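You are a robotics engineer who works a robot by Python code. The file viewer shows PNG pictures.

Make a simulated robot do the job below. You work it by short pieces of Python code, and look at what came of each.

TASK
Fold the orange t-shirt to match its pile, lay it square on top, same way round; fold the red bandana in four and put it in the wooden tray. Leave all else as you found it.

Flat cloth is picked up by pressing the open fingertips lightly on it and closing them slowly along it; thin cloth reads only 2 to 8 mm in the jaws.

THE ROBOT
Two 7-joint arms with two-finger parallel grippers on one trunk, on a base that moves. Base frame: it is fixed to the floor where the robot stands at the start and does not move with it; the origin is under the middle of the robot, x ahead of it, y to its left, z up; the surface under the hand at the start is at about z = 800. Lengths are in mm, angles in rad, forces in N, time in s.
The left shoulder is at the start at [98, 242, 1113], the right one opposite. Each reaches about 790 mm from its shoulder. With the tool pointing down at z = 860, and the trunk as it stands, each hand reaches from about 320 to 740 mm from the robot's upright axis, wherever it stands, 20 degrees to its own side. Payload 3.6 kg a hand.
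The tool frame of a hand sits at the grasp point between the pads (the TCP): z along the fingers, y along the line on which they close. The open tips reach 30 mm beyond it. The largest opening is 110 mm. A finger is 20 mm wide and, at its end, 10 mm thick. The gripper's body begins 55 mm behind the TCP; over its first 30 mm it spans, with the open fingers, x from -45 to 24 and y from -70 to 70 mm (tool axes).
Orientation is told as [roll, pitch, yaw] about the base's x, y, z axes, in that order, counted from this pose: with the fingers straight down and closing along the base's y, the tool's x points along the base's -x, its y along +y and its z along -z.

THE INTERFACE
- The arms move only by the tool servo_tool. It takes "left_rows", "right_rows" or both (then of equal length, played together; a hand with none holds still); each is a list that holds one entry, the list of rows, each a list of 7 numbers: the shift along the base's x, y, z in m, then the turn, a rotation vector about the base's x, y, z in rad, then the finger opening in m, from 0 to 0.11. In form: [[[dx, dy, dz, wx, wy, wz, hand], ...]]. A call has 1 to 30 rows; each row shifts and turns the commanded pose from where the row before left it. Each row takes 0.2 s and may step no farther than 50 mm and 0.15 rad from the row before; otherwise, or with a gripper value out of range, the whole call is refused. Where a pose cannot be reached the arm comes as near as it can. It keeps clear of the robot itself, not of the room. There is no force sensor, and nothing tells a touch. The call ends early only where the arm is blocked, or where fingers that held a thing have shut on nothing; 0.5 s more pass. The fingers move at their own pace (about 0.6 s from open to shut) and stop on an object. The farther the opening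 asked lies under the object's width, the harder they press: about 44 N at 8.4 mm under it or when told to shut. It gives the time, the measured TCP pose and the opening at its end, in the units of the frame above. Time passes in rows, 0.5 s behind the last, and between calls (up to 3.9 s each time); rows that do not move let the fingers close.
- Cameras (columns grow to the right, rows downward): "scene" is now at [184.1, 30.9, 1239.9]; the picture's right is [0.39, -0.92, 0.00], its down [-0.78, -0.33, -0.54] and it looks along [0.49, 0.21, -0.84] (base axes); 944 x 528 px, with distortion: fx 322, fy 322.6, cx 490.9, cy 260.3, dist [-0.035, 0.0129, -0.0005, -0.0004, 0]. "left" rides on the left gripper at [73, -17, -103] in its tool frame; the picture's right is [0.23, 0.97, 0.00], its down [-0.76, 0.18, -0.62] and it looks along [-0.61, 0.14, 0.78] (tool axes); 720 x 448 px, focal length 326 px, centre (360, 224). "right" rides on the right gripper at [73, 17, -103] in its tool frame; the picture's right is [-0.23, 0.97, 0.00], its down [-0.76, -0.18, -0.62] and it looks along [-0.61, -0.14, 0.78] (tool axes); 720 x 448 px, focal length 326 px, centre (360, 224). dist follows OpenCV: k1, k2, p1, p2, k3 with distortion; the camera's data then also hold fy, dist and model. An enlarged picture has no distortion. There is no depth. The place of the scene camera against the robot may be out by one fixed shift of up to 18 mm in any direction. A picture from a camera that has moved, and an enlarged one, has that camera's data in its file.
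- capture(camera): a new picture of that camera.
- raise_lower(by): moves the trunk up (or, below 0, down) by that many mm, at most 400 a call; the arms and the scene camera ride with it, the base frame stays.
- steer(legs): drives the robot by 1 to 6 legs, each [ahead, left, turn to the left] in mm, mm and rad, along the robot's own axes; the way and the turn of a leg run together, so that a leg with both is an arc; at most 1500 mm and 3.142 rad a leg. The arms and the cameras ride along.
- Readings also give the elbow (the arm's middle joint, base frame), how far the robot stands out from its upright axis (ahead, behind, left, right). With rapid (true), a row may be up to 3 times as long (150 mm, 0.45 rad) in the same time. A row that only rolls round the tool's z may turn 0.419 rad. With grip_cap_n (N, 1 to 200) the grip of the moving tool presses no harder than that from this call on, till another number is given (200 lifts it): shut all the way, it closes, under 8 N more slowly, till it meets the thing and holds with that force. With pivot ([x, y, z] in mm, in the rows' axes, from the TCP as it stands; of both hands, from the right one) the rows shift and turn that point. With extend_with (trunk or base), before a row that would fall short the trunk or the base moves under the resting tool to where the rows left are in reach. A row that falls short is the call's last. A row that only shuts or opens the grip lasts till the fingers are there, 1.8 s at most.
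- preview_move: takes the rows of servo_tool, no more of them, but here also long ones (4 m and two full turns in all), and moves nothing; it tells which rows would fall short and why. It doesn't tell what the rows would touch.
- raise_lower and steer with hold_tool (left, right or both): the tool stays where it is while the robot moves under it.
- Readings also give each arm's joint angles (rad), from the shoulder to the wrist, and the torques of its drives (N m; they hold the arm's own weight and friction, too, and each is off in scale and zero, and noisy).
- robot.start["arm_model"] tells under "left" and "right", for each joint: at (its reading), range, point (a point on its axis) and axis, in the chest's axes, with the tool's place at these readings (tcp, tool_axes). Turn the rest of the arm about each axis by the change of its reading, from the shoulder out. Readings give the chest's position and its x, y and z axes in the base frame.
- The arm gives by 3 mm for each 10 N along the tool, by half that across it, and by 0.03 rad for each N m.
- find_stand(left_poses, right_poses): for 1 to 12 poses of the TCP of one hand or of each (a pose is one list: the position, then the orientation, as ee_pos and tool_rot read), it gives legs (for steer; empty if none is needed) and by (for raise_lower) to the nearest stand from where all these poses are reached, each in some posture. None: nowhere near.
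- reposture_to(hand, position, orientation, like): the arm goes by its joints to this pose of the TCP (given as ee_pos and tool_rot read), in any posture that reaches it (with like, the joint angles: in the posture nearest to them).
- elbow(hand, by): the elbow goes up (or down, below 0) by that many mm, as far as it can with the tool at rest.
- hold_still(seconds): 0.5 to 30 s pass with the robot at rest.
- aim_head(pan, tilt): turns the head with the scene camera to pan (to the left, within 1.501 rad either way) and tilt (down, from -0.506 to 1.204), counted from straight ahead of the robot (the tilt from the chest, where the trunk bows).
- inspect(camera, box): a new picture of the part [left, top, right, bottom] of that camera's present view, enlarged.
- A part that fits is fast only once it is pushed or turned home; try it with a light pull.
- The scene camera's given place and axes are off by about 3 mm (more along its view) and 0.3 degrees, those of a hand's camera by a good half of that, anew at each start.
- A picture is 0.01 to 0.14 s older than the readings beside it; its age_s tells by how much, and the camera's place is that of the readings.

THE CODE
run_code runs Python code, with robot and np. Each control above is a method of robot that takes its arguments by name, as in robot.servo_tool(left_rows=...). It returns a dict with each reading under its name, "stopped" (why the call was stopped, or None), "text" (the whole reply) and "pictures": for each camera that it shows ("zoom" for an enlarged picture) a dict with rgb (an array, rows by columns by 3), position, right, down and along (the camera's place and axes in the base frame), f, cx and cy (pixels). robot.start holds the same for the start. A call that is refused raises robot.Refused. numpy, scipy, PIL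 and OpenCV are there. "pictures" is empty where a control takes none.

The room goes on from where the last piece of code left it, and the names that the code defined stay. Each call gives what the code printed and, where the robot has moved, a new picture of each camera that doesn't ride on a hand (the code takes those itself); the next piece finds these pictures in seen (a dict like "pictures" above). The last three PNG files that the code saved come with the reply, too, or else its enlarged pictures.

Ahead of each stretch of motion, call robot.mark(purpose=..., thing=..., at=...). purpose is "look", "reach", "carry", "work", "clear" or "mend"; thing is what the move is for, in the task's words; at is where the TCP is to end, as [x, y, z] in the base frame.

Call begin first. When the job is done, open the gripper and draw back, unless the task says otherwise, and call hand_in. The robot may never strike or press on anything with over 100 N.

Request:
begin()

```text
The code runs in /workdir/runs/start0.
t: 0.0
left_ee_pos: [343.0, 351.1, 1023.5]
left_tool_rot: [0.001, 0.004, -0.007]
left_finger_gap: 109.9
left_joint angles: [2.749, 1.47, -2.168, 2.347, 2.67, -2.208, 1.656]
left_joint torques: [3.49, -8.01, 7.05, -0.9, -0.09, -0.18, 0.08]
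left_elbow: [142.9, 549.9, 1149.1]
right_ee_pos: [348.9, -0.9, 1040.3]
right_tool_rot: [-0.005, -0.002, 0.003]
right_finger_gap: 109.9
right_joint angles: [2.354, 0.232, -1.686, 2.028, 2.571, -1.637, 2.196]
right_joint torques: [9.02, 3.12, 5.84, -1.66, 0.15, 0.05, -0.1]
right_elbow: [362.1, -284.9, 1275.8]
trunk travel left (down, up): [-230.0, 533.0]
robot x, y, heading: [-2.7, 1.9, -0.001]
stands out: [430.0, 310.0, 620.0, 340.0]
chest position: [78.6, 0.4, 1117.4]
chest axes: [[0.9761, 0.0, -0.2173], [0.0, 1.0, -0.0002], [0.2173, 0.0002, 0.9761]]
head pan, tilt: [0.398, 1.005]
at 0 s; pictures: scene
```

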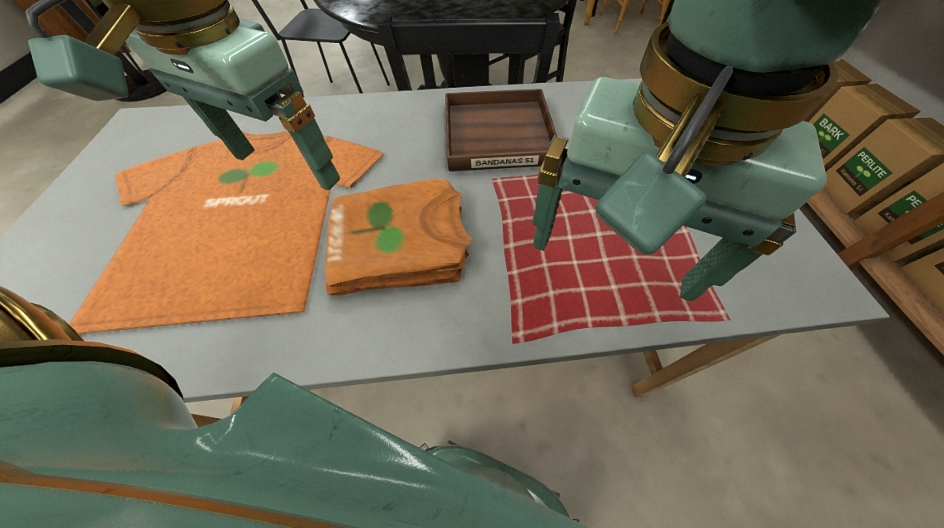

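```python
import numpy as np, cv2, pickle
from PIL import Image
print(robot.start.keys())
p=robot.start['pictures']['scene']
print({k:v for k,v in p.items() if k!='rgb'})
print(robot.start['arm_model'])
def save(pic,name,s=1):
    im=Image.fromarray(pic['rgb'])
    if s!=1: im=im.resize((int(im.width*s),int(im.height*s)),Image.LANCZOS)
    im.save(name)
S0=p
L0=robot.capture(camera='left')['pictures']['left']
R0=robot.capture(camera='right')['pictures']['right']
Z0=robot.inspect(camera='scene',box=[60,100,490,350])['pictures']['zoom']
save(L0,'l.png',1.5);save(R0,'r.png',1.5);save(Z0,'z.png')
print({k:v for k,v in Z0.items() if k!='rgb'},Z0['rgb'].shape)
print({k:v for k,v in L0.items() if k!='rgb'})
```

```text
dict_keys(['stopped', 'text', 't', 'left_ee_pos', 'left_tool_rot', 'left_finger_gap', 'left_joint angles', 'left_joint torques', 'left_elbow', 'right_ee_pos', 'right_tool_rot', 'right_finger_gap', 'right_joint angles', 'right_joint torques', 'right_elbow', 'trunk travel left (down, up)', 'robot x, y, heading', 'stands out', 'chest position', 'chest axes', 'head pan, tilt', 'pictures', 'arm_model'])
{'position': array([ 184.1,   30.9, 1239.9]), 'right': array([ 0.3874, -0.9219,  0.    ]), 'down': array([-0.7783, -0.3271, -0.536 ]), 'along': array([ 0.4941,  0.2077, -0.8442]), 'f': 322.0, 'cx': 490.9, 'cy': 260.3, 'fy': 322.6, 'dist': array([-0.035 ,  0.0129, -0.0005, -0.0004,  0.    ]), 'model': 'radial', 'age_s': 0.027}
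{'left': {'at': [2.74907, 1.46904, -2.16683, 2.34729, 2.67088, -2.20767, 1.65562], 'range': [[-1.15192, 2.96706], [-0.40143, 2.56563], [-2.56563, 2.56563], [0.03491, 2.51327], [-2.86234, 2.86234], [-2.86234, 2.86234], [-3.00197, 3.00197]], 'point': [[19.4, 173.5, 0.2], [19.4, 241.5, 0.2], [23.0, 334.6, 9.0], [55.8, 549.4, 45.5], [125.9, 498.6, 88.4], [237.0, 350.4, 151.9], [248.8, 350.5, 98.1]], 'axis': [[0.0, -1.0, -0.0002], [-0.9241, -0.0001, 0.3821], [-0.0387, -0.9948, -0.094], [0.5514, 0.0572, -0.8323], [-0.5674, 0.7571, -0.3239], [-0.9495, 0.0789, 0.3036], [-0.2146, -0.0015, 0.9767]], 'slides': [False, False, False, False, False, False, False], 'tcp': [277.8, 350.7, -33.7], 'tool_axes': [[-0.9767, 0.0073, -0.2146], [0.0068, 1.0, 0.003], [0.2146, 0.0015, -0.9767]]}, 'right': {'at': [2.35358, 0.23248, -1.68564, 2.02772, 2.57017, -1.63677, 2.19632], 'range': [[-1.15192, 2.96706], [-0.40143, 2.56563], [-2.56563, 2.56563], [0.03491, 2.51327], [-2.86234, 2.86234], [-2.86234, 2.86234], [-3.00197, 3.00197]], 'point': [[19.4, -173.9, 0.1], [19.4, -241.9, 0.1], [83.9, -263.5, 64.4], [241.6, -285.6, 216.7], [254.8, -189.9, 214.4], [238.0, -0.1, 169.3], [250.1, -0.4, 115.6]], 'axis': [[0.0, -1.0, -0.0002], [0.7057, 0.0002, -0.7085], [0.6895, -0.2304, 0.6866], [-0.6823, 0.1114, 0.7225], [-0.0861, 0.9692, -0.2308], [0.7939, 0.5065, -0.3365], [0.2201, -0.0055, -0.9755]], 'slides': [False, False, False, False, False, False, False], 'tcp': [279.8, -1.1, -16.1], 'tool_axes': [[-0.9755, -0.0031, -0.2201], [-0.0018, 1.0, -0.0061], [0.2201, -0.0055, -0.9755]]}}
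{'position': array([ 184.1,   30.9, 1239.9]), 'right': array([ 0.3874, -0.9219,  0.    ]), 'down': array([-0.7783, -0.3271, -0.536 ]), 'along': array([ 0.4941,  0.2077, -0.8442]), 'f': 662.3, 'cx': 924.4, 'cy': 334.6, 'age_s': 0.027} (523, 944, 3)
{'position': array([ 271.3,  334. , 1126.9]), 'right': array([-0.2205,  0.9754,  0.0024]), 'down': array([0.7647, 0.1714, 0.6212]), 'along': array([ 0.6055,  0.1389, -0.7837]), 'f': 325.9, 'cx': 360.0, 'cy': 224.0, 'age_s': 0.043}
at 0 s; pictures: l.png, r.png, z.png
```

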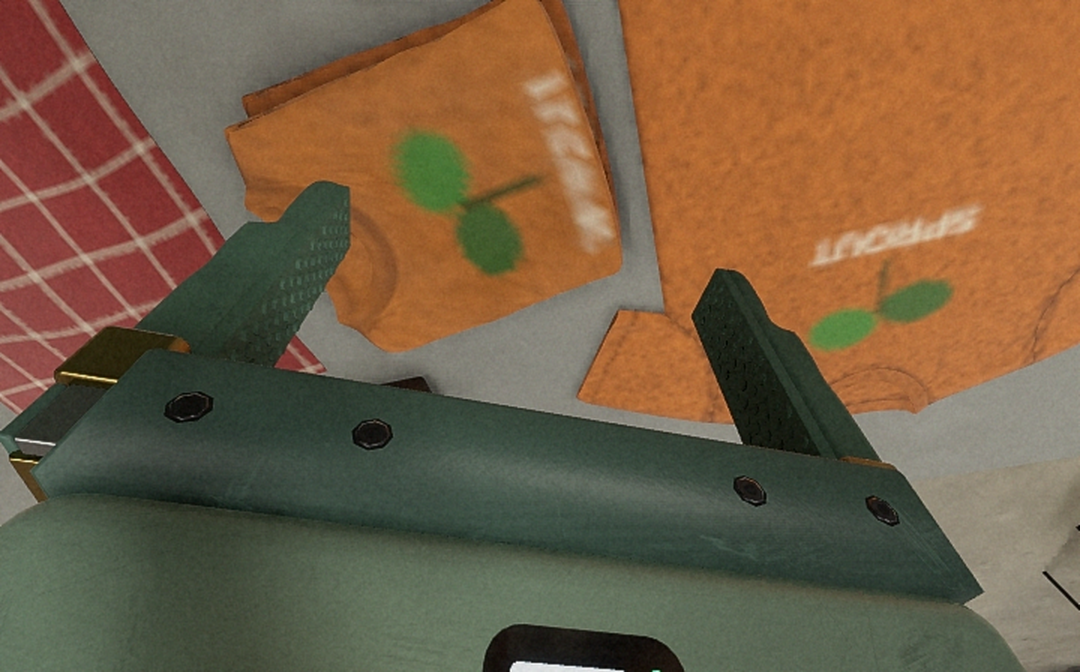

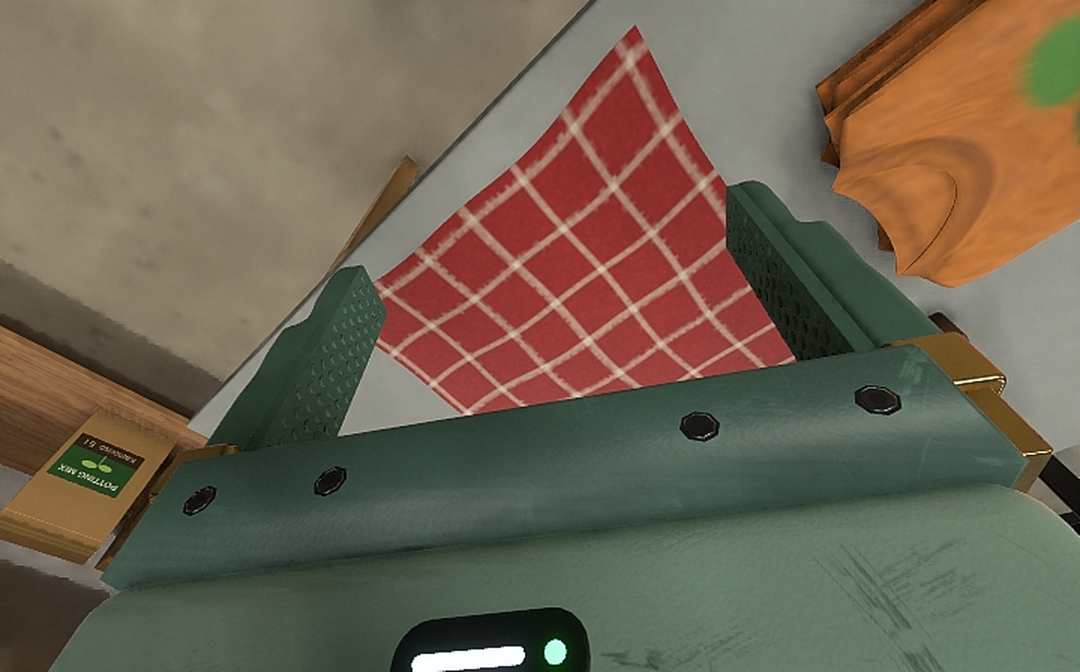

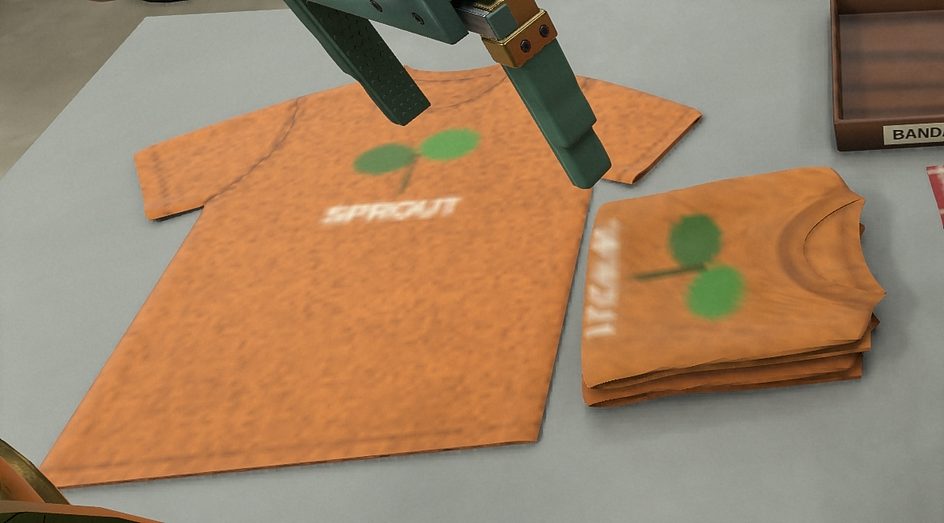

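```python
def ray(pic,u,v):
    f=pic['f'];fy=pic.get('fy',f)
    if pic.get('dist') is not None:
        K=np.array([[f,0,pic['cx']],[0,fy,pic['cy']],[0,0,1.]])
        x,y=cv2.undistortPoints(np.array([[[u,v]]],float),K,np.array(pic['dist']))[0,0]
    else: x,y=(u-pic['cx'])/f,(v-pic['cy'])/fy
    d=x*np.array(pic['right'])+y*np.array(pic['down'])+np.array(pic['along'])
    return np.array(pic['position']),d/np.linalg.norm(d)
def onz(pic,u,v,z):
    o,d=ray(pic,u,v);return o+d*(z-o[2])/d[2]
def proj(pic,P):
    P=np.asarray(P,float);q=P-np.array(pic['position'])
    X=q@np.array(pic['right']);Y=q@np.array(pic['down']);Z=q@np.array(pic['along'])
    Z=np.where(Z<1,np.nan,Z)
    x=X/Z;y=Y/Z
    if pic.get('dist') is not None:
        k1,k2,p1,p2,k3=pic['dist'];r2=x*x+y*y;k=1+k1*r2+k2*r2**2+k3*r2**3
        x,y=x*k+2*p1*x*y+p2*(r2+2*x*x),y*k+p1*(r2+2*y*y)+2*p2*x*y
    return np.stack([pic['f']*x+pic['cx'],pic.get('fy',pic['f'])*y+pic['cy']],-1)
def tri(*obs):
    A=np.zeros((3,3));b=np.zeros(3);rs=[]
    for pic,u,v in obs:
        o,d=ray(pic,u,v);M=np.eye(3)-np.outer(d,d);A+=M;b+=M@o;rs.append((o,M))
    P=np.linalg.solve(A,b);return P.round(1),[round(float(np.linalg.norm(M@(P-o))),1) for o,M in rs]
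def ortho(pic,z,xr,yr,s=1.5,grid=50,name=None):
    xs=np.arange(xr[1],xr[0],-1/s);ys=np.arange(yr[1],yr[0],-1/s)
    X,Y=np.meshgrid(xs,ys,indexing='ij')
    uv=np.nan_to_num(proj(pic,np.stack([X,Y,np.full_like(X,z)],-1)),nan=-10).astype(np.float32)
    im=cv2.remap(pic['rgb'],uv[...,0],uv[...,1],cv2.INTER_CUBIC)
    if grid:
        ov=im.copy()
        for x in range(int(np.ceil(xr[0]/grid))*grid,int(xr[1])+1,grid):
            r=int(round((xr[1]-x)*s));cv2.line(ov,(0,r),(im.shape[1],r),(0,255,255),1)
        for y in range(int(np.ceil(yr[0]/grid))*grid,int(yr[1])+1,grid):
            c=int(round((yr[1]-y)*s));cv2.line(ov,(c,0),(c,im.shape[0]),(0,255,255),1)
        im=cv2.addWeighted(ov,.35,im,.65,0)
        for x in range(int(np.ceil(xr[0]/grid))*grid,int(xr[1])+1,grid):
            cv2.putText(im,str(x),(2,int((xr[1]-x)*s)-2),0,.4,(255,255,0),1)
        for y in range(int(np.ceil(yr[0]/grid))*grid,int(yr[1])+1,grid):
            cv2.putText(im,str(y),(int((yr[1]-y)*s)+2,12),0,.4,(255,255,0),1)
    if name: Image.fromarray(im).save(name)
    return im
print('sleeve corner',tri((Z0,702,114),(L0,578/1.5,399/1.5)),tri((Z0,633,183),(L0,619/1.5,310/1.5)))
print('bandana corner',tri((S0,513,343),(R0,636/1.5,26/1.5)))
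print('bandana far',tri((S0,492,179),(L0,325/1.5,371/1.5)))
print('pile',tri((Z0,885,293),(L0,225/1.5,129/1.5)),tri((Z0,833,168),(L0,392/1.5,351/1.5),(R0,952/1.5,287/1.5)))
print('leaf',tri((Z0,716,292),(L0,431/1.5,170/1.5)),tri((Z0,696,239),(L0,490/1.5,239/1.5)))
print('leaf flat',tri((Z0,450,144),(L0,843/1.5,329/1.5)),tri((Z0,385,159),(L0,916/1.5,300/1.5)))
ortho(S0,800,(100,950),(-450,1000),1.0,name='o.png')
Z1=robot.inspect(camera='scene',box=[310,165,490,305])['pictures']['zoom'];save(Z1,'z1.png')
Z2=robot.inspect(camera='left',box=[130,0,450,250])['pictures']['zoom'];save(Z2,'z2.png')
```

```text
sleeve corner (array([595.2, 445.3, 797.9]), [1.9, 1.9]) (array([486.8, 449.5, 799.7]), [2.9, 2.9])
bandana corner (array([323. ,  58.5, 816.8]), [1.8, 1.8])
bandana far (array([612.9, 209.5, 796.7]), [2.7, 2.7])
pile (array([410.6, 170.8, 843.9]), [23.9, 23.9]) (array([547.2, 274. , 828.1]), [5.4, 3.2, 2.6])
leaf (array([393. , 292.5, 831. ]), [4.0, 4.0]) (array([431.2, 335.2, 831.2]), [4.2, 4.2])
leaf flat (array([458.9, 634.8, 806.3]), [1.8, 1.8]) (array([417. , 667.1, 812.4]), [1.4, 1.4])
at 0 s; pictures: o.png, z1.png, z2.png
```

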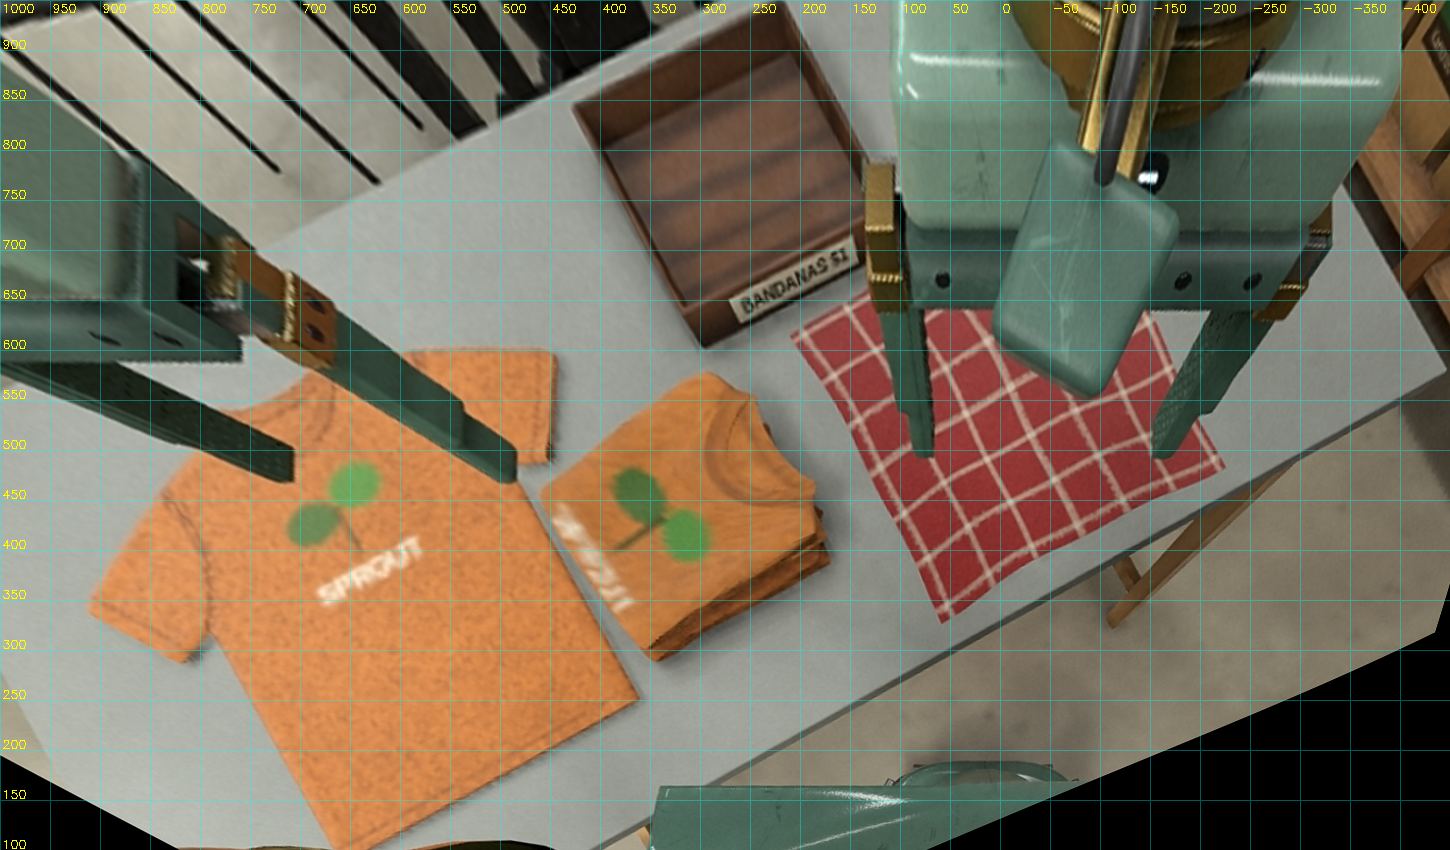

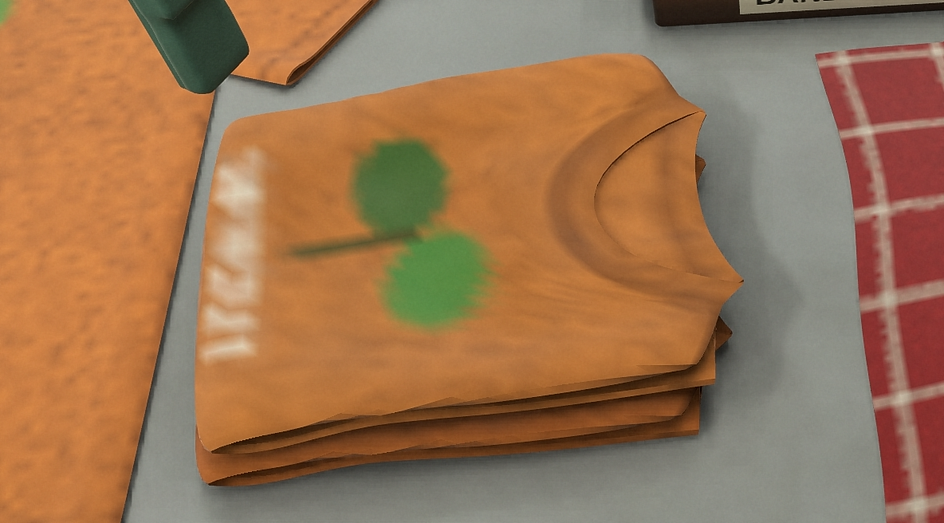

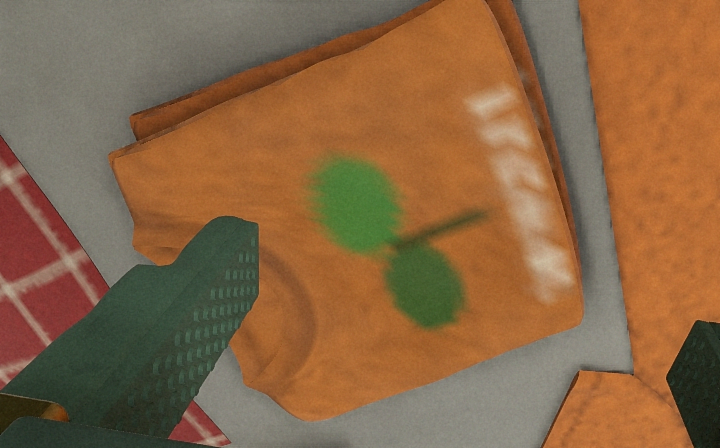

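```python
a=onz(S0,200,400,800);b=onz(S0,887,318,800);print(a,b)
TH=np.radians(29.3)
def Rz(t): return np.array([[np.cos(t),-np.sin(t),0],[np.sin(t),np.cos(t),0],[0,0,1]])
RT=Rz(TH)
def W(p): return RT@np.array(p,float)   # table -> base
def T(p): return RT.T@np.array(p,float)
def tpic(pic):
    q=dict(pic)
    for k in ('position','right','down','along'): q[k]=T(pic[k])
    return q
print(T(a),T(b))
ortho(tpic(Z0),802,(250,900),(-100,750),1.6,name='o.png')
Z3=robot.inspect(camera='left',box=[440,130,720,300])['pictures']['zoom'];save(Z3,'z3.png',1.5)
Z4=robot.inspect(camera='scene',box=[220,110,400,210])['pictures']['zoom'];save(Z4,'z4.png',1.2)
```

```text
[ 99.20353955 402.56180142 800.        ] [ 575.70250403 -442.68823118  800.        ]
[283.51903991 302.51330587 800.        ] [ 285.4086119  -667.79350658  800.        ]
at 0 s; pictures: o.png, z3.png, z4.png
```

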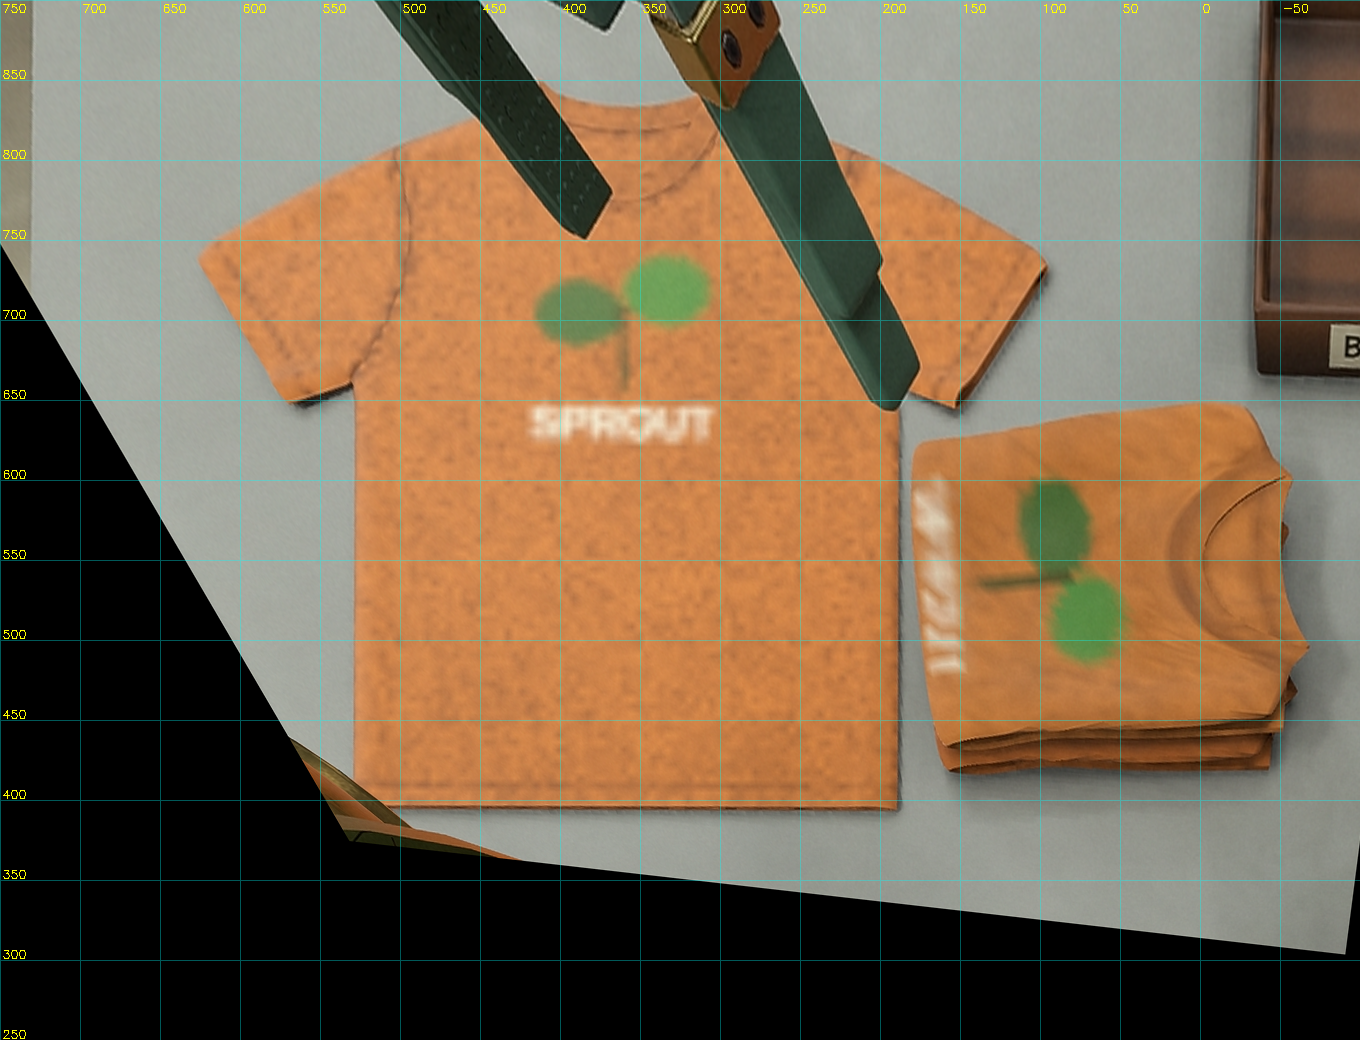

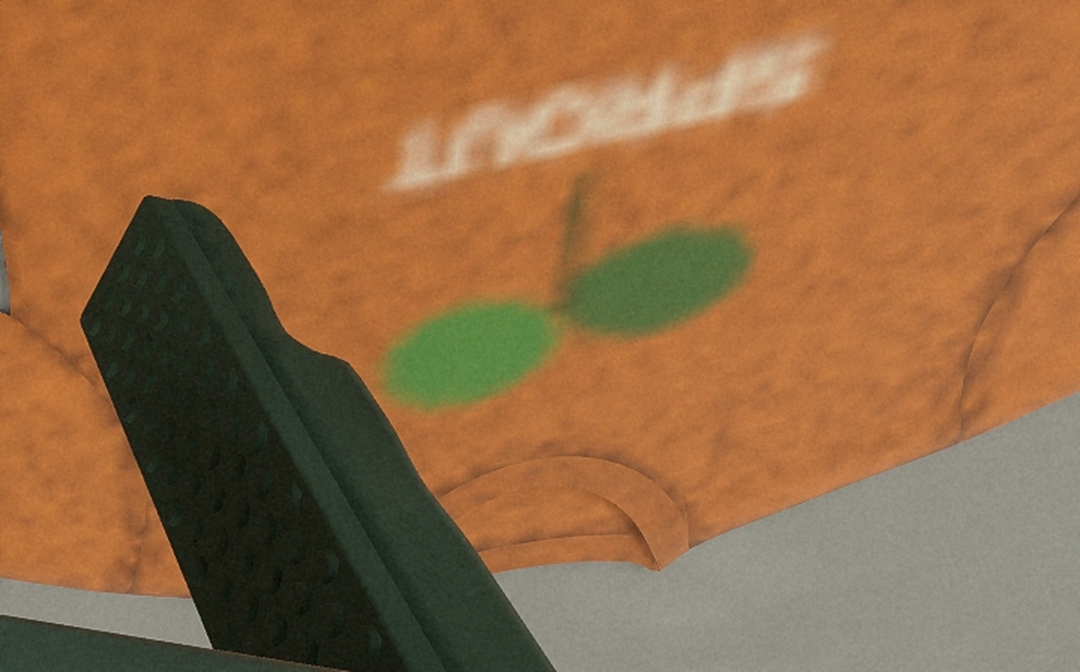

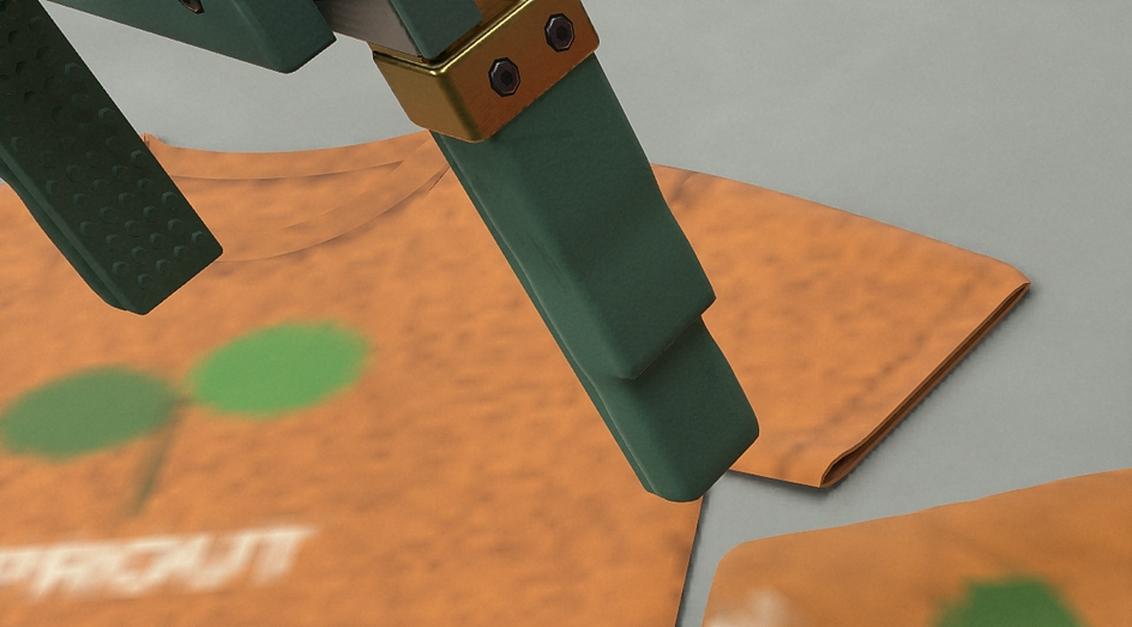

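```python
ZR=robot.inspect(camera='scene',box=[470,150,760,360])['pictures']['zoom']
def blend(p1,p2,z,xr,yr,s,name):
    a=ortho(tpic(p1),z,xr,yr,s);b=ortho(tpic(p2),z,xr,yr,s)
    Image.fromarray(np.vstack([a,b]) if a.shape[1]>a.shape[0] else np.hstack([a,b])).save(name)
blend(ZR,R0,801,(280,720),(-480,20),1.5,'b1.png')
blend(Z0,L0,802,(400,880),(-130,650),1.2,'b2.png')
Z5=robot.inspect(camera='scene',box=[150,310,800,528])['pictures']['zoom'];save(Z5,'z5.png',1.3)
def pose(u,v,z,yaw=0,roll=0):
    return list(W([u,v,z]))+[roll,0,TH+yaw]
lp=[pose(805,451,828),pose(805,267,828),pose(805,280,1010),pose(805,440,1010)]
rp=[pose(415,451,828),pose(415,267,828),pose(415,280,1010),pose(415,440,1010)]
r=robot.find_stand(left_poses=lp,right_poses=rp);print(r)
r=robot.find_stand(left_poses=rp,right_poses=lp);print(r)
```

```text
{'stopped': None, 'text': 'legs: None\nby: None', 'legs': None, 'by': None, 'pictures': {}}
{'stopped': None, 'text': 'legs: None\nby: None', 'legs': None, 'by': None, 'pictures': {}}
at 0 s; pictures: scene, b1.png, b2.png, z5.png
```

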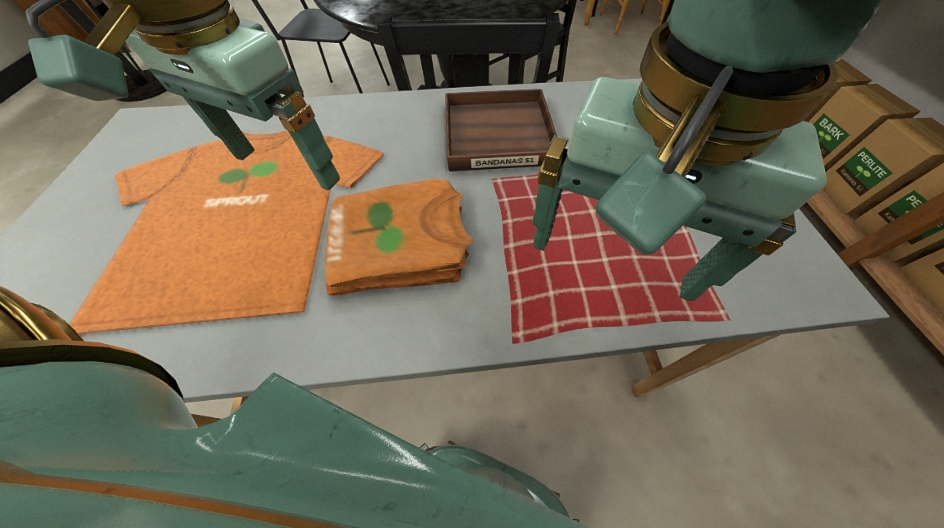

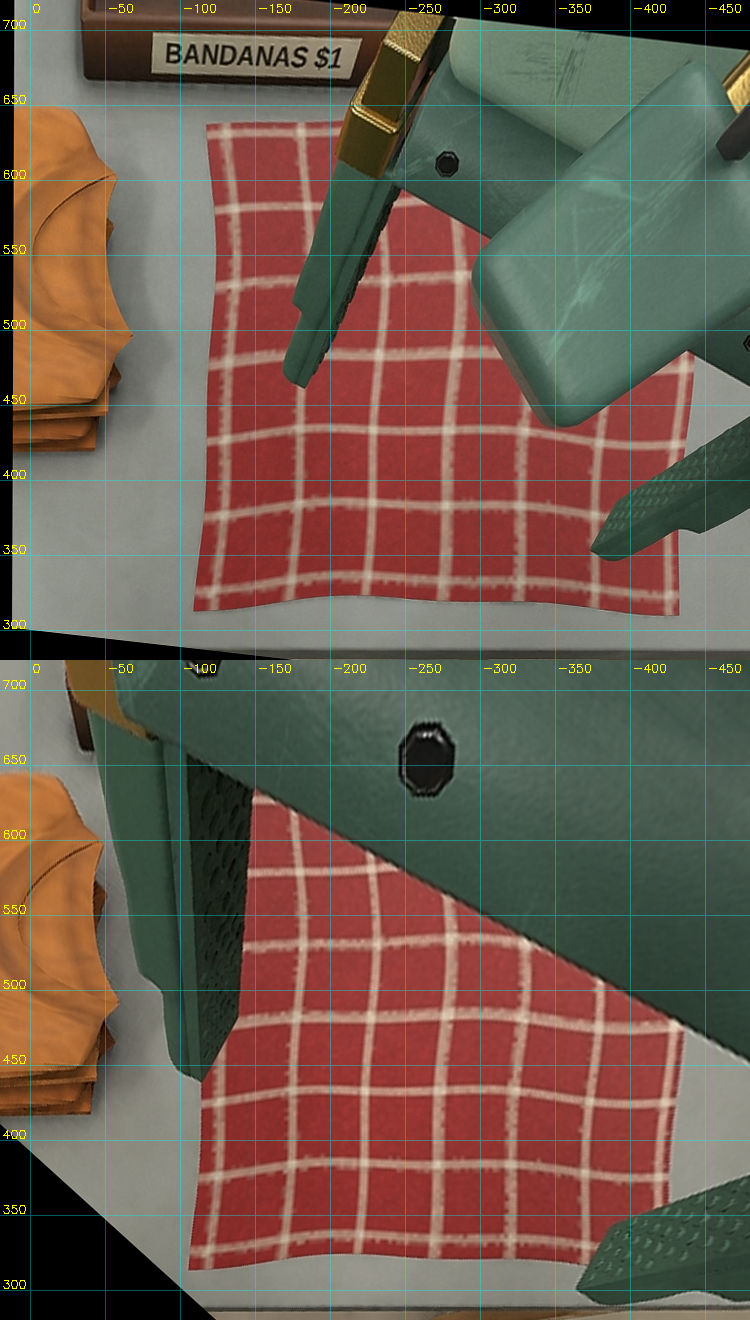

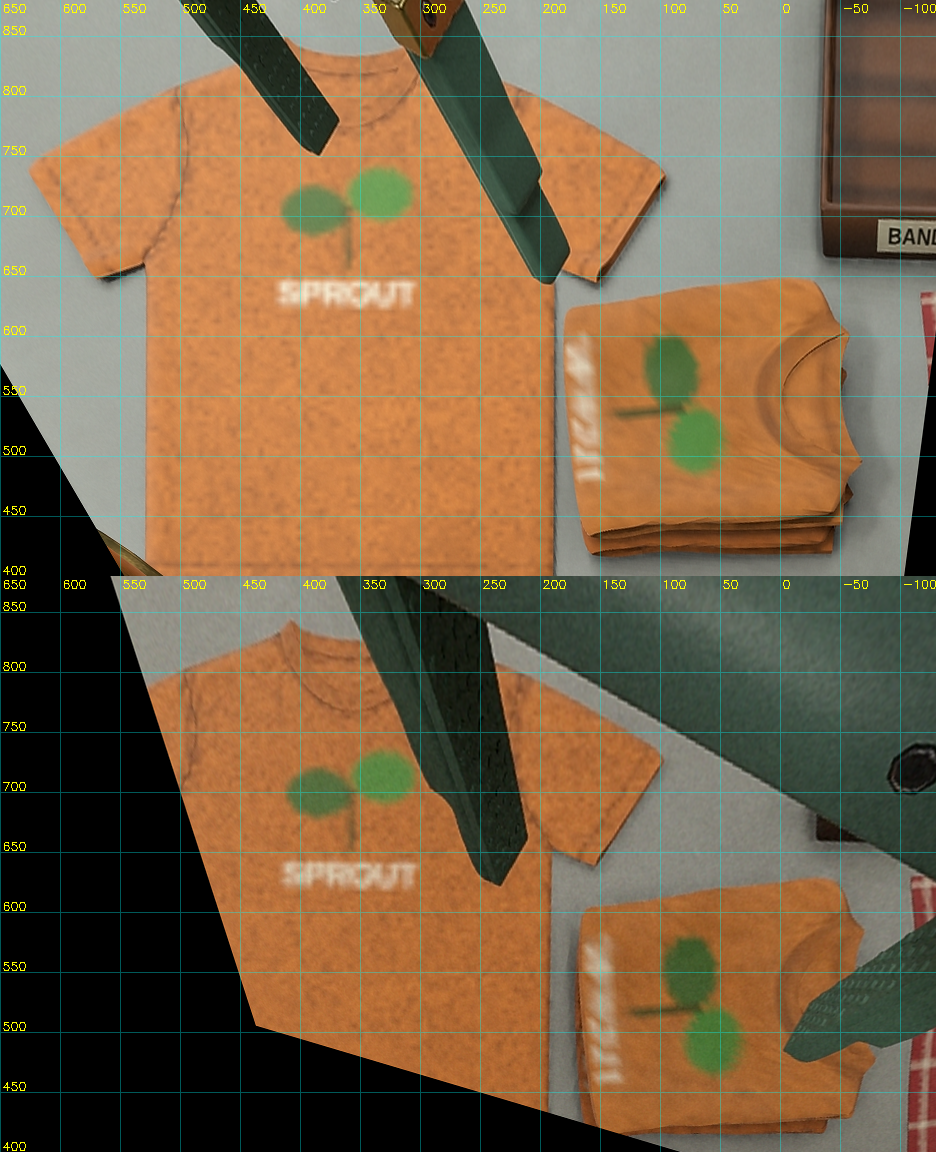

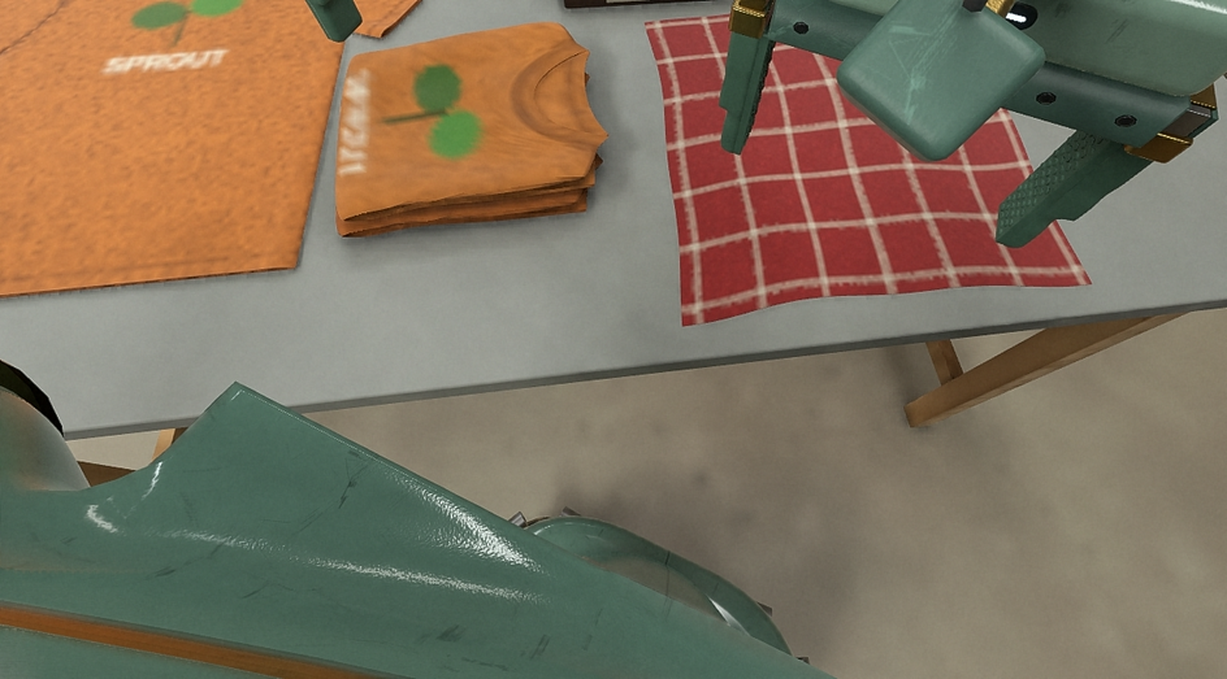

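```python
from scipy.optimize import least_squares
from scipy.spatial.transform import Rotation as Rot
def match(p1,p2,pts,z,h=18,sr=12,s=3):
    out=[]
    for u,v in pts:
        a=ortho(tpic(p1),z,(u-h,u+h),(v-h,v+h),s,grid=0).astype(np.float32)
        b=ortho(tpic(p2),z,(u-h-sr,u+h+sr),(v-h-sr,v+h+sr),s,grid=0).astype(np.float32)
        m=cv2.matchTemplate(b,a,cv2.TM_CCOEFF_NORMED);_,q,_,l=cv2.minMaxLoc(m)
        du=sr-l[1]/s;dv=sr-l[0]/s
        out.append((p1,proj(p1,W([u,v,z])),p2,proj(p2,W([u+du,v+dv,z]))))
        print((u,v),round(du,1),round(dv,1),round(q,2))
    return out
mR=match(ZR,R0,[(330,-122),(333,-175),(335,-222),(333,-275),(330,-327),(380,-128),(383,-177),(383,-227),(383,-278),(380,-328),(432,-180),(433,-228),(433,-280),(483,-232),(483,-283),(533,-236)],801)
mL=match(Z0,L0,[(705,400),(720,322),(636,410),(636,315),(675,360),(735,105),(650,152),(760,495)],803)
def res(x):
    r=[]
    for ms,dz in((mR,1),(mL,3)):
        for p1,a,p2,b in ms:
            q=dict(p1);q['position']=p1['position']+x[:3]
            r+=list((onz(q,*a,x[3]+dz)-onz(p2,*b,x[3]+dz))[:2])
    return r
s=least_squares(res,[0,0,0,800.]);print(s.x,np.round(s.fun,1))
print('legs',T(onz(Z5,911/1.3,426/1.3,0)),T(onz(Z5,160/1.3,450/1.3,0)), 'base',onz(Z5,570/1.3,515/1.3,150),onz(Z5,790/1.3,650/1.3,150))
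for lp_,rp_ in [([lp[0]],None),([lp[1]],None),([lp[0]],[rp[0]]),([lp[1]],[rp[1]]),([lp[2]],[rp[2]]),([lp[3]],[rp[3]]),([lp[0],lp[1]],None)]:
    kw={'left_poses':lp_}
    if rp_:kw['right_poses']=rp_
    print(robot.find_stand(**kw)['text'])
```

```text
(330, -122) 0.7 3.3 0.98
(333, -175) 1.0 4.3 0.98
(335, -222) 1.0 5.3 0.98
(333, -275) 1.7 5.7 0.98
(330, -327) 1.7 6.0 0.97
(380, -128) -0.7 3.7 0.99
(383, -177) -0.3 4.7 0.99
(383, -227) 0.0 5.3 0.99
(383, -278) 0.3 6.0 0.99
(380, -328) 1.0 6.3 0.99
(432, -180) -1.3 5.0 0.99
(433, -228) -0.7 5.3 0.99
(433, -280) -0.3 6.0 0.99
(483, -232) -1.3 5.7 0.99
(483, -283) -1.0 6.0 0.99
(533, -236) -2.0 5.7 0.79
(705, 400) -5.0 -4.0 0.99
(720, 322) -6.3 0.3 0.94
(636, 410) -4.0 -3.3 0.99
(636, 315) -4.3 -1.3 0.99
(675, 360) -4.7 -2.3 0.98
(735, 105) -7.3 2.0 0.87
(650, 152) -5.7 1.3 0.8
(760, 495) -5.3 -6.3 0.94
[  1.07981022   4.01431031  -7.01204264 797.36576271] [-0.   0.3 -0.3 -0.  -0.3 -0.2 -1.1  0.  -1.4  0.5  0.5  0.3  0.2 -0.
 -0.2 -0.  -0.6  0.  -1.4  0.2  0.5 -0.2 -0.4 -0.1 -0.8 -0.1 -0.4 -0.4
 -1.  -0.1 -0.6 -0.5 -0.1  0.5  2.3 -1.6  0.6 -0.1  1.  -0.2  0.6 -0.2
  1.9  0.7  1.8  0.5 -0.9  0.7]
legs [ 317.68423332 -605.07502851    0.        ] [438.88473545 834.19757668   0.        ] base [181.59635801 155.49372707 150.        ] [ 153.26028336 -212.09299926  150.        ]
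legs: [[0.0, 300.0, 0.0]]
by: 0.0
legs: [[75.0, 150.0, 0.0]]
by: 0.0
legs: [[-225.0, 525.0, 0.0], [0.0, 0.0, -0.262]]
by: -100.0
legs: [[0.0, 375.0, 0.0], [0.0, 0.0, -0.262]]
by: 100.0
legs: [[-75.0, 375.0, 0.0], [0.0, 0.0, -0.262]]
by: 0.0
legs: [[-150.0, 450.0, 0.0]]
by: 0.0
legs: [[75.0, 225.0, 0.0], [0.0, 0.0, -0.262]]
by: 0.0
at 0 s; pictures: scene
```

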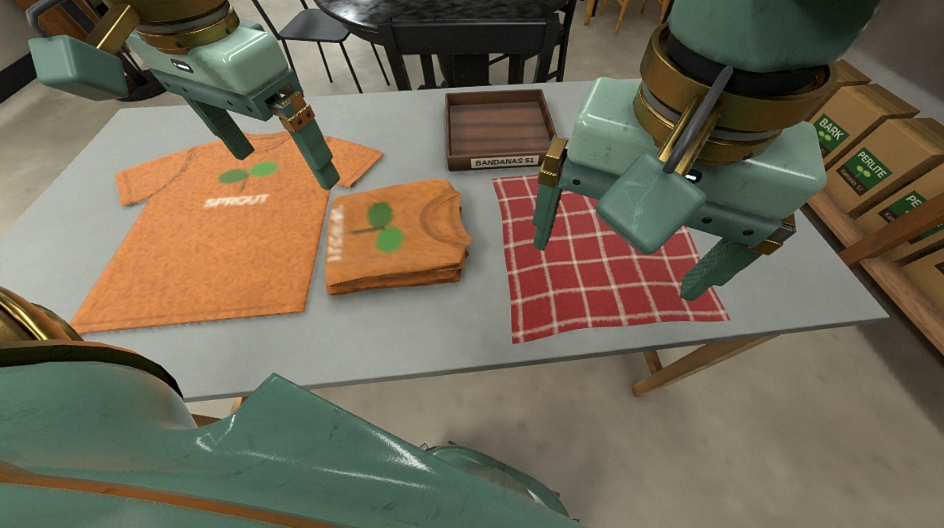

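```python
DS=np.array([1.1,4.0,-7.0]);ZT=797.5
def stand(lp_=None,rp_=None):
    kw={}
    if lp_:kw['left_poses']=lp_
    if rp_:kw['right_poses']=rp_
    r=robot.find_stand(**kw)
    if r['legs'] is None: return None
    x,y,h=cur['robot x, y, heading']
    for a,b,t in r['legs']:
        x+=a*np.cos(h)-b*np.sin(h);y+=a*np.sin(h)+b*np.cos(h);h+=t
    return T([x,y,0])[:2].round(),round(np.degrees(h-TH)),r['by']
cur=robot.start
for u in (850,900,950,1000,1050,1100):
    print(u,stand([pose(u,250,828)]))
print('f1',stand([pose(805,451,828),pose(805,280,1010)],[pose(415,451,828),pose(415,340,940)]))
print('f2',stand([pose(805,267,828),pose(805,440,1010)],[pose(415,267,828),pose(415,380,940)]))
print('both',stand([pose(805,451,828),pose(805,267,828)],[pose(415,451,828),pose(415,267,828)]))
AM=robot.start['arm_model']
def fk(side,q):
    m=AM[side];R=np.eye(3);t=np.zeros(3);pts=[];axs=[]
    for i in range(7):
        p=np.array(m['point'][i]);a=np.array(m['axis'][i]);a=a/np.linalg.norm(a)
        pts.append(R@p+t);axs.append(R@a)
        Ri=Rot.from_rotvec(a*(q[i]-m['at'][i])).as_matrix()
        t=R@(p-Ri@p)+t;R=R@Ri
    return R@np.array(m['tcp'])+t,R@np.array(m['tool_axes']).T,np.array(pts),np.array(axs)
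C=np.array(cur['chest axes']).T;c=np.array(cur['chest position'])
for sd in('left','right'):
    p_,R_,pts,_=fk(sd,cur[sd+'_joint angles']);print(C@p_+c,cur[sd+'_ee_pos'],(C@R_).round(2),C@pts[3]+c)
```

```text
850 (array([166.,  -5.]), -44, 0.0)
900 (array([174., 162.]), -59, 0.0)
950 (array([174., 162.]), -59, 0.0)
1000 (array([1159.,  383.]), 1, 0.0)
1050 (array([1159.,  383.]), -14, -200.0)
1100 (array([1261.,  412.]), 1, 0.0)
f1 None
f2 None
both None
[ 342.44355764  351.38699123 1023.71231967] [343.0, 351.1, 1023.5] [[-1.    0.01 -0.  ]
 [ 0.01  1.    0.  ]
 [ 0.    0.   -1.  ]] [ 142.79863371  549.86437623 1149.30017716]
[ 3.47980130e+02 -7.77389794e-01  1.04079564e+03] [348.9, -0.9, 1040.3] [[-1.   -0.    0.  ]
 [-0.    1.   -0.01]
 [-0.   -0.01 -1.  ]] [ 361.46914372 -285.00889417 1276.59139419]
at 0 s; pictures: scene
```

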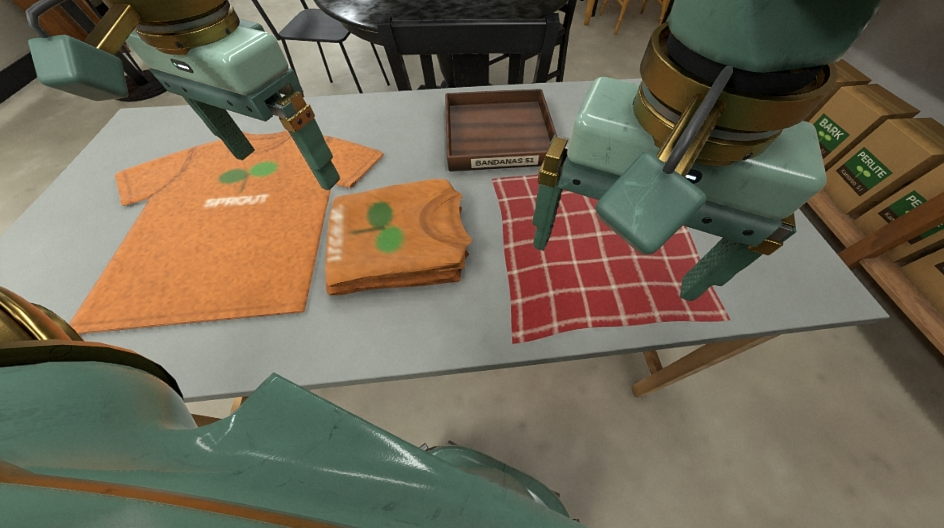

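```python
R00=np.diag([-1.,1,-1])
def ori(yaw=0,roll=0,pitch=0):
    # degrees, table frame: hand yawed, then leaned about table u (roll) and v (pitch)
    return Rot.from_euler('y',pitch,degrees=True).as_matrix()@Rot.from_euler('x',roll,degrees=True).as_matrix()@Rz(np.radians(yaw))
def now(side,st=None):
    st=st or cur
    return T(st[side+'_ee_pos']),RT.T@Rot.from_euler('xyz',st[side+'_tool_rot']).as_matrix()
def mkrows(side,wps,start=None):
    p,R=start or now(side);rows=[]
    for q,S,g in wps:
        q=np.array(q,float)
        rows.append(list(W(q-p)/1000)+list(RT@Rot.from_matrix(S@R.T).as_rotvec())+[g/1000]);p,R=q,S
    return [[float(x) for x in r] for r in rows]
def basepose():
    x,y,h=cur['robot x, y, heading'];p=T([x,y,0]);return p[0],p[1],np.degrees(h-TH)
def emu(wps,stnd):
    u0,v0,h0=basepose();u,v,h=stnd;Rr=Rz(np.radians(h0-h))
    return [(Rr@(np.array(p,float)-[u,v,0])+[u0,v0,0],Rr@R,g) for p,R,g in wps]
def prev(L=None,R=None,stnd=None):
    kw={}
    for sd,w in(('left',L),('right',R)):
        if w: kw[sd+'_rows']=[mkrows(sd,emu(w,stnd) if stnd else w)]
    return robot.preview_move(**kw)
def tuck(vf,sg,u,yaw,H):
    return [((u,vf,900),ori(yaw),50),((u,vf,828),ori(yaw),50),((u,vf-sg*H,828+H),ori(yaw),0),((u,vf,832),ori(yaw,-sg*20),0)]
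for stnd in [(100,470,-35),(100,520,-40),(130,450,-30)]:
    for vf,sg in((451,1),(267,-1)):
        print(stnd,vf,'L',prev(L=tuck(vf,sg,800,0,175),stnd=stnd)['text'])
        print(stnd,vf,'R',prev(R=tuck(vf,sg,425,0,110),stnd=stnd)['text'])
```

```text
(100, 470, -35) 451 L every row is in reach
(100, 470, -35) 451 R right hand would fall short: row 4 (row 4: joint 2 at its end (1 is at the shoulder); short by 45.0 mm and 0.105 rad; no clear posture reaches the last pose from here; it does with the base -71.0 mm ahead and 71.0 to the left; it does with the tool turned by [0.209, 0.157, 0.0] rad about the base axes; with extend_with the robot looks for a place from which the rows are in reach)
(100, 470, -35) 267 L left hand would fall short: row 4 (row 4: the arm is stretched; short by 48.0 mm and 0.07 rad; the last pose is in reach with the trunk moved by -200.0 mm; with extend_with the robot looks for a place from which the rows are in reach)
(100, 470, -35) 267 R every row is in reach
(100, 520, -40) 451 L every row is in reach
(100, 520, -40) 451 R right hand would fall short: row 4 (row 4: joint 2 at its end (1 is at the shoulder); short by 26.0 mm and 0.052 rad; no clear posture reaches the last pose from here; it does with the base -71.0 mm ahead and 71.0 to the left; it does with the tool turned by [0.192, 0.175, 0.0] rad about the base axes; with extend_with the robot looks for a place from which the rows are in reach)
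(100, 520, -40) 267 L left hand would fall short: row 2, 4 (row 2: the arm is stretched; short by 12.0 mm and 0.0 rad; the last pose is in reach with the trunk moved by -100.0 mm; with extend_with the robot looks for a place from which the rows are in reach)
(100, 520, -40) 267 R every row is in reach
(130, 450, -30) 451 L every row is in reach
(130, 450, -30) 451 R right hand would fall short: row 1, 2, 3, 4 (row 1: the arm would meet the robot's body; short by 112.0 mm and 0.262 rad; no clear posture reaches the last pose from here; it does with the base -71.0 mm ahead and 71.0 to the left; it does with the tool turned by [0.14, 0.489, -0.122] rad about the base axes; with extend_with the robot looks for a place from which the rows are in reach)
(130, 450, -30) 267 L left hand would fall short: row 4 (row 4: the arm is stretched; short by 28.0 mm and 0.035 rad; the last pose is in reach with the trunk moved by -150.0 mm; with extend_with the robot looks for a place from which the rows are in reach)
(130, 450, -30) 267 R right hand would fall short: row 3, 4 (row 3: the arm would meet the robot's body; short by 80.0 mm and 0.0 rad; another posture of the arm reaches the last pose; with extend_with the robot looks for a place from which the rows are in reach)
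at 0 s; pictures: scene
```

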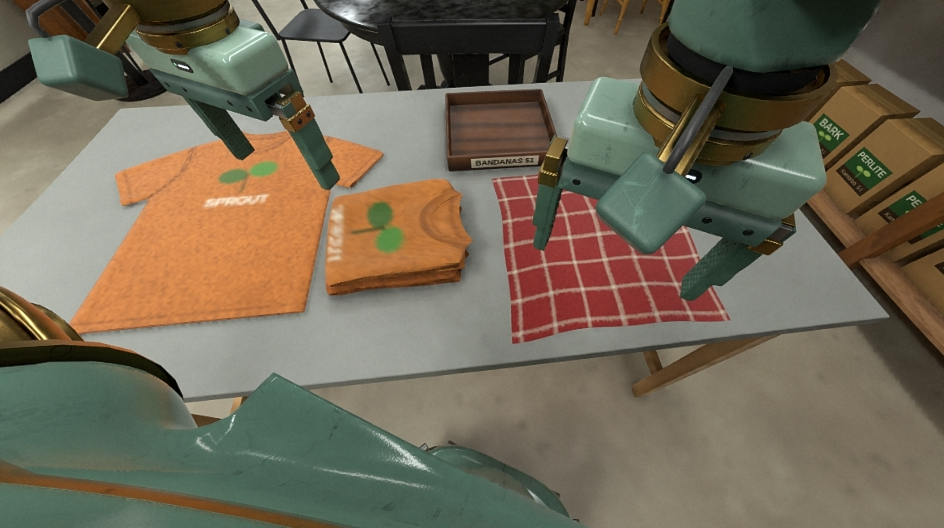

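```python
def fix(p):
    q=dict(p);h=cur['robot x, y, heading'][2];q['position']=np.array(p['position'])+Rz(h)@DS;return q
def zoom(box,name=None,s=1):
    p=fix(robot.inspect(camera='scene',box=box)['pictures']['zoom'])
    if name: save(p,name,s)
    return p
Z6=zoom([160,370,290,445],'z6.png');Z7=zoom([600,300,900,440],'z7.png');Z8=zoom([400,410,600,528],'z8.png')
S=fix(S0)
for n,uv in dict(farleft=(121,109),left=(0,235),fr=(888,317),front=(200,398)).items(): print(n,T(onz(S,*uv,ZT)).round())
```

```text
farleft [969. 725. 798.]
left [598. 732. 798.]
fr [ 288. -661.  798.]
front [288. 303. 798.]
at 0 s; pictures: z6.png, z7.png, z8.png
```

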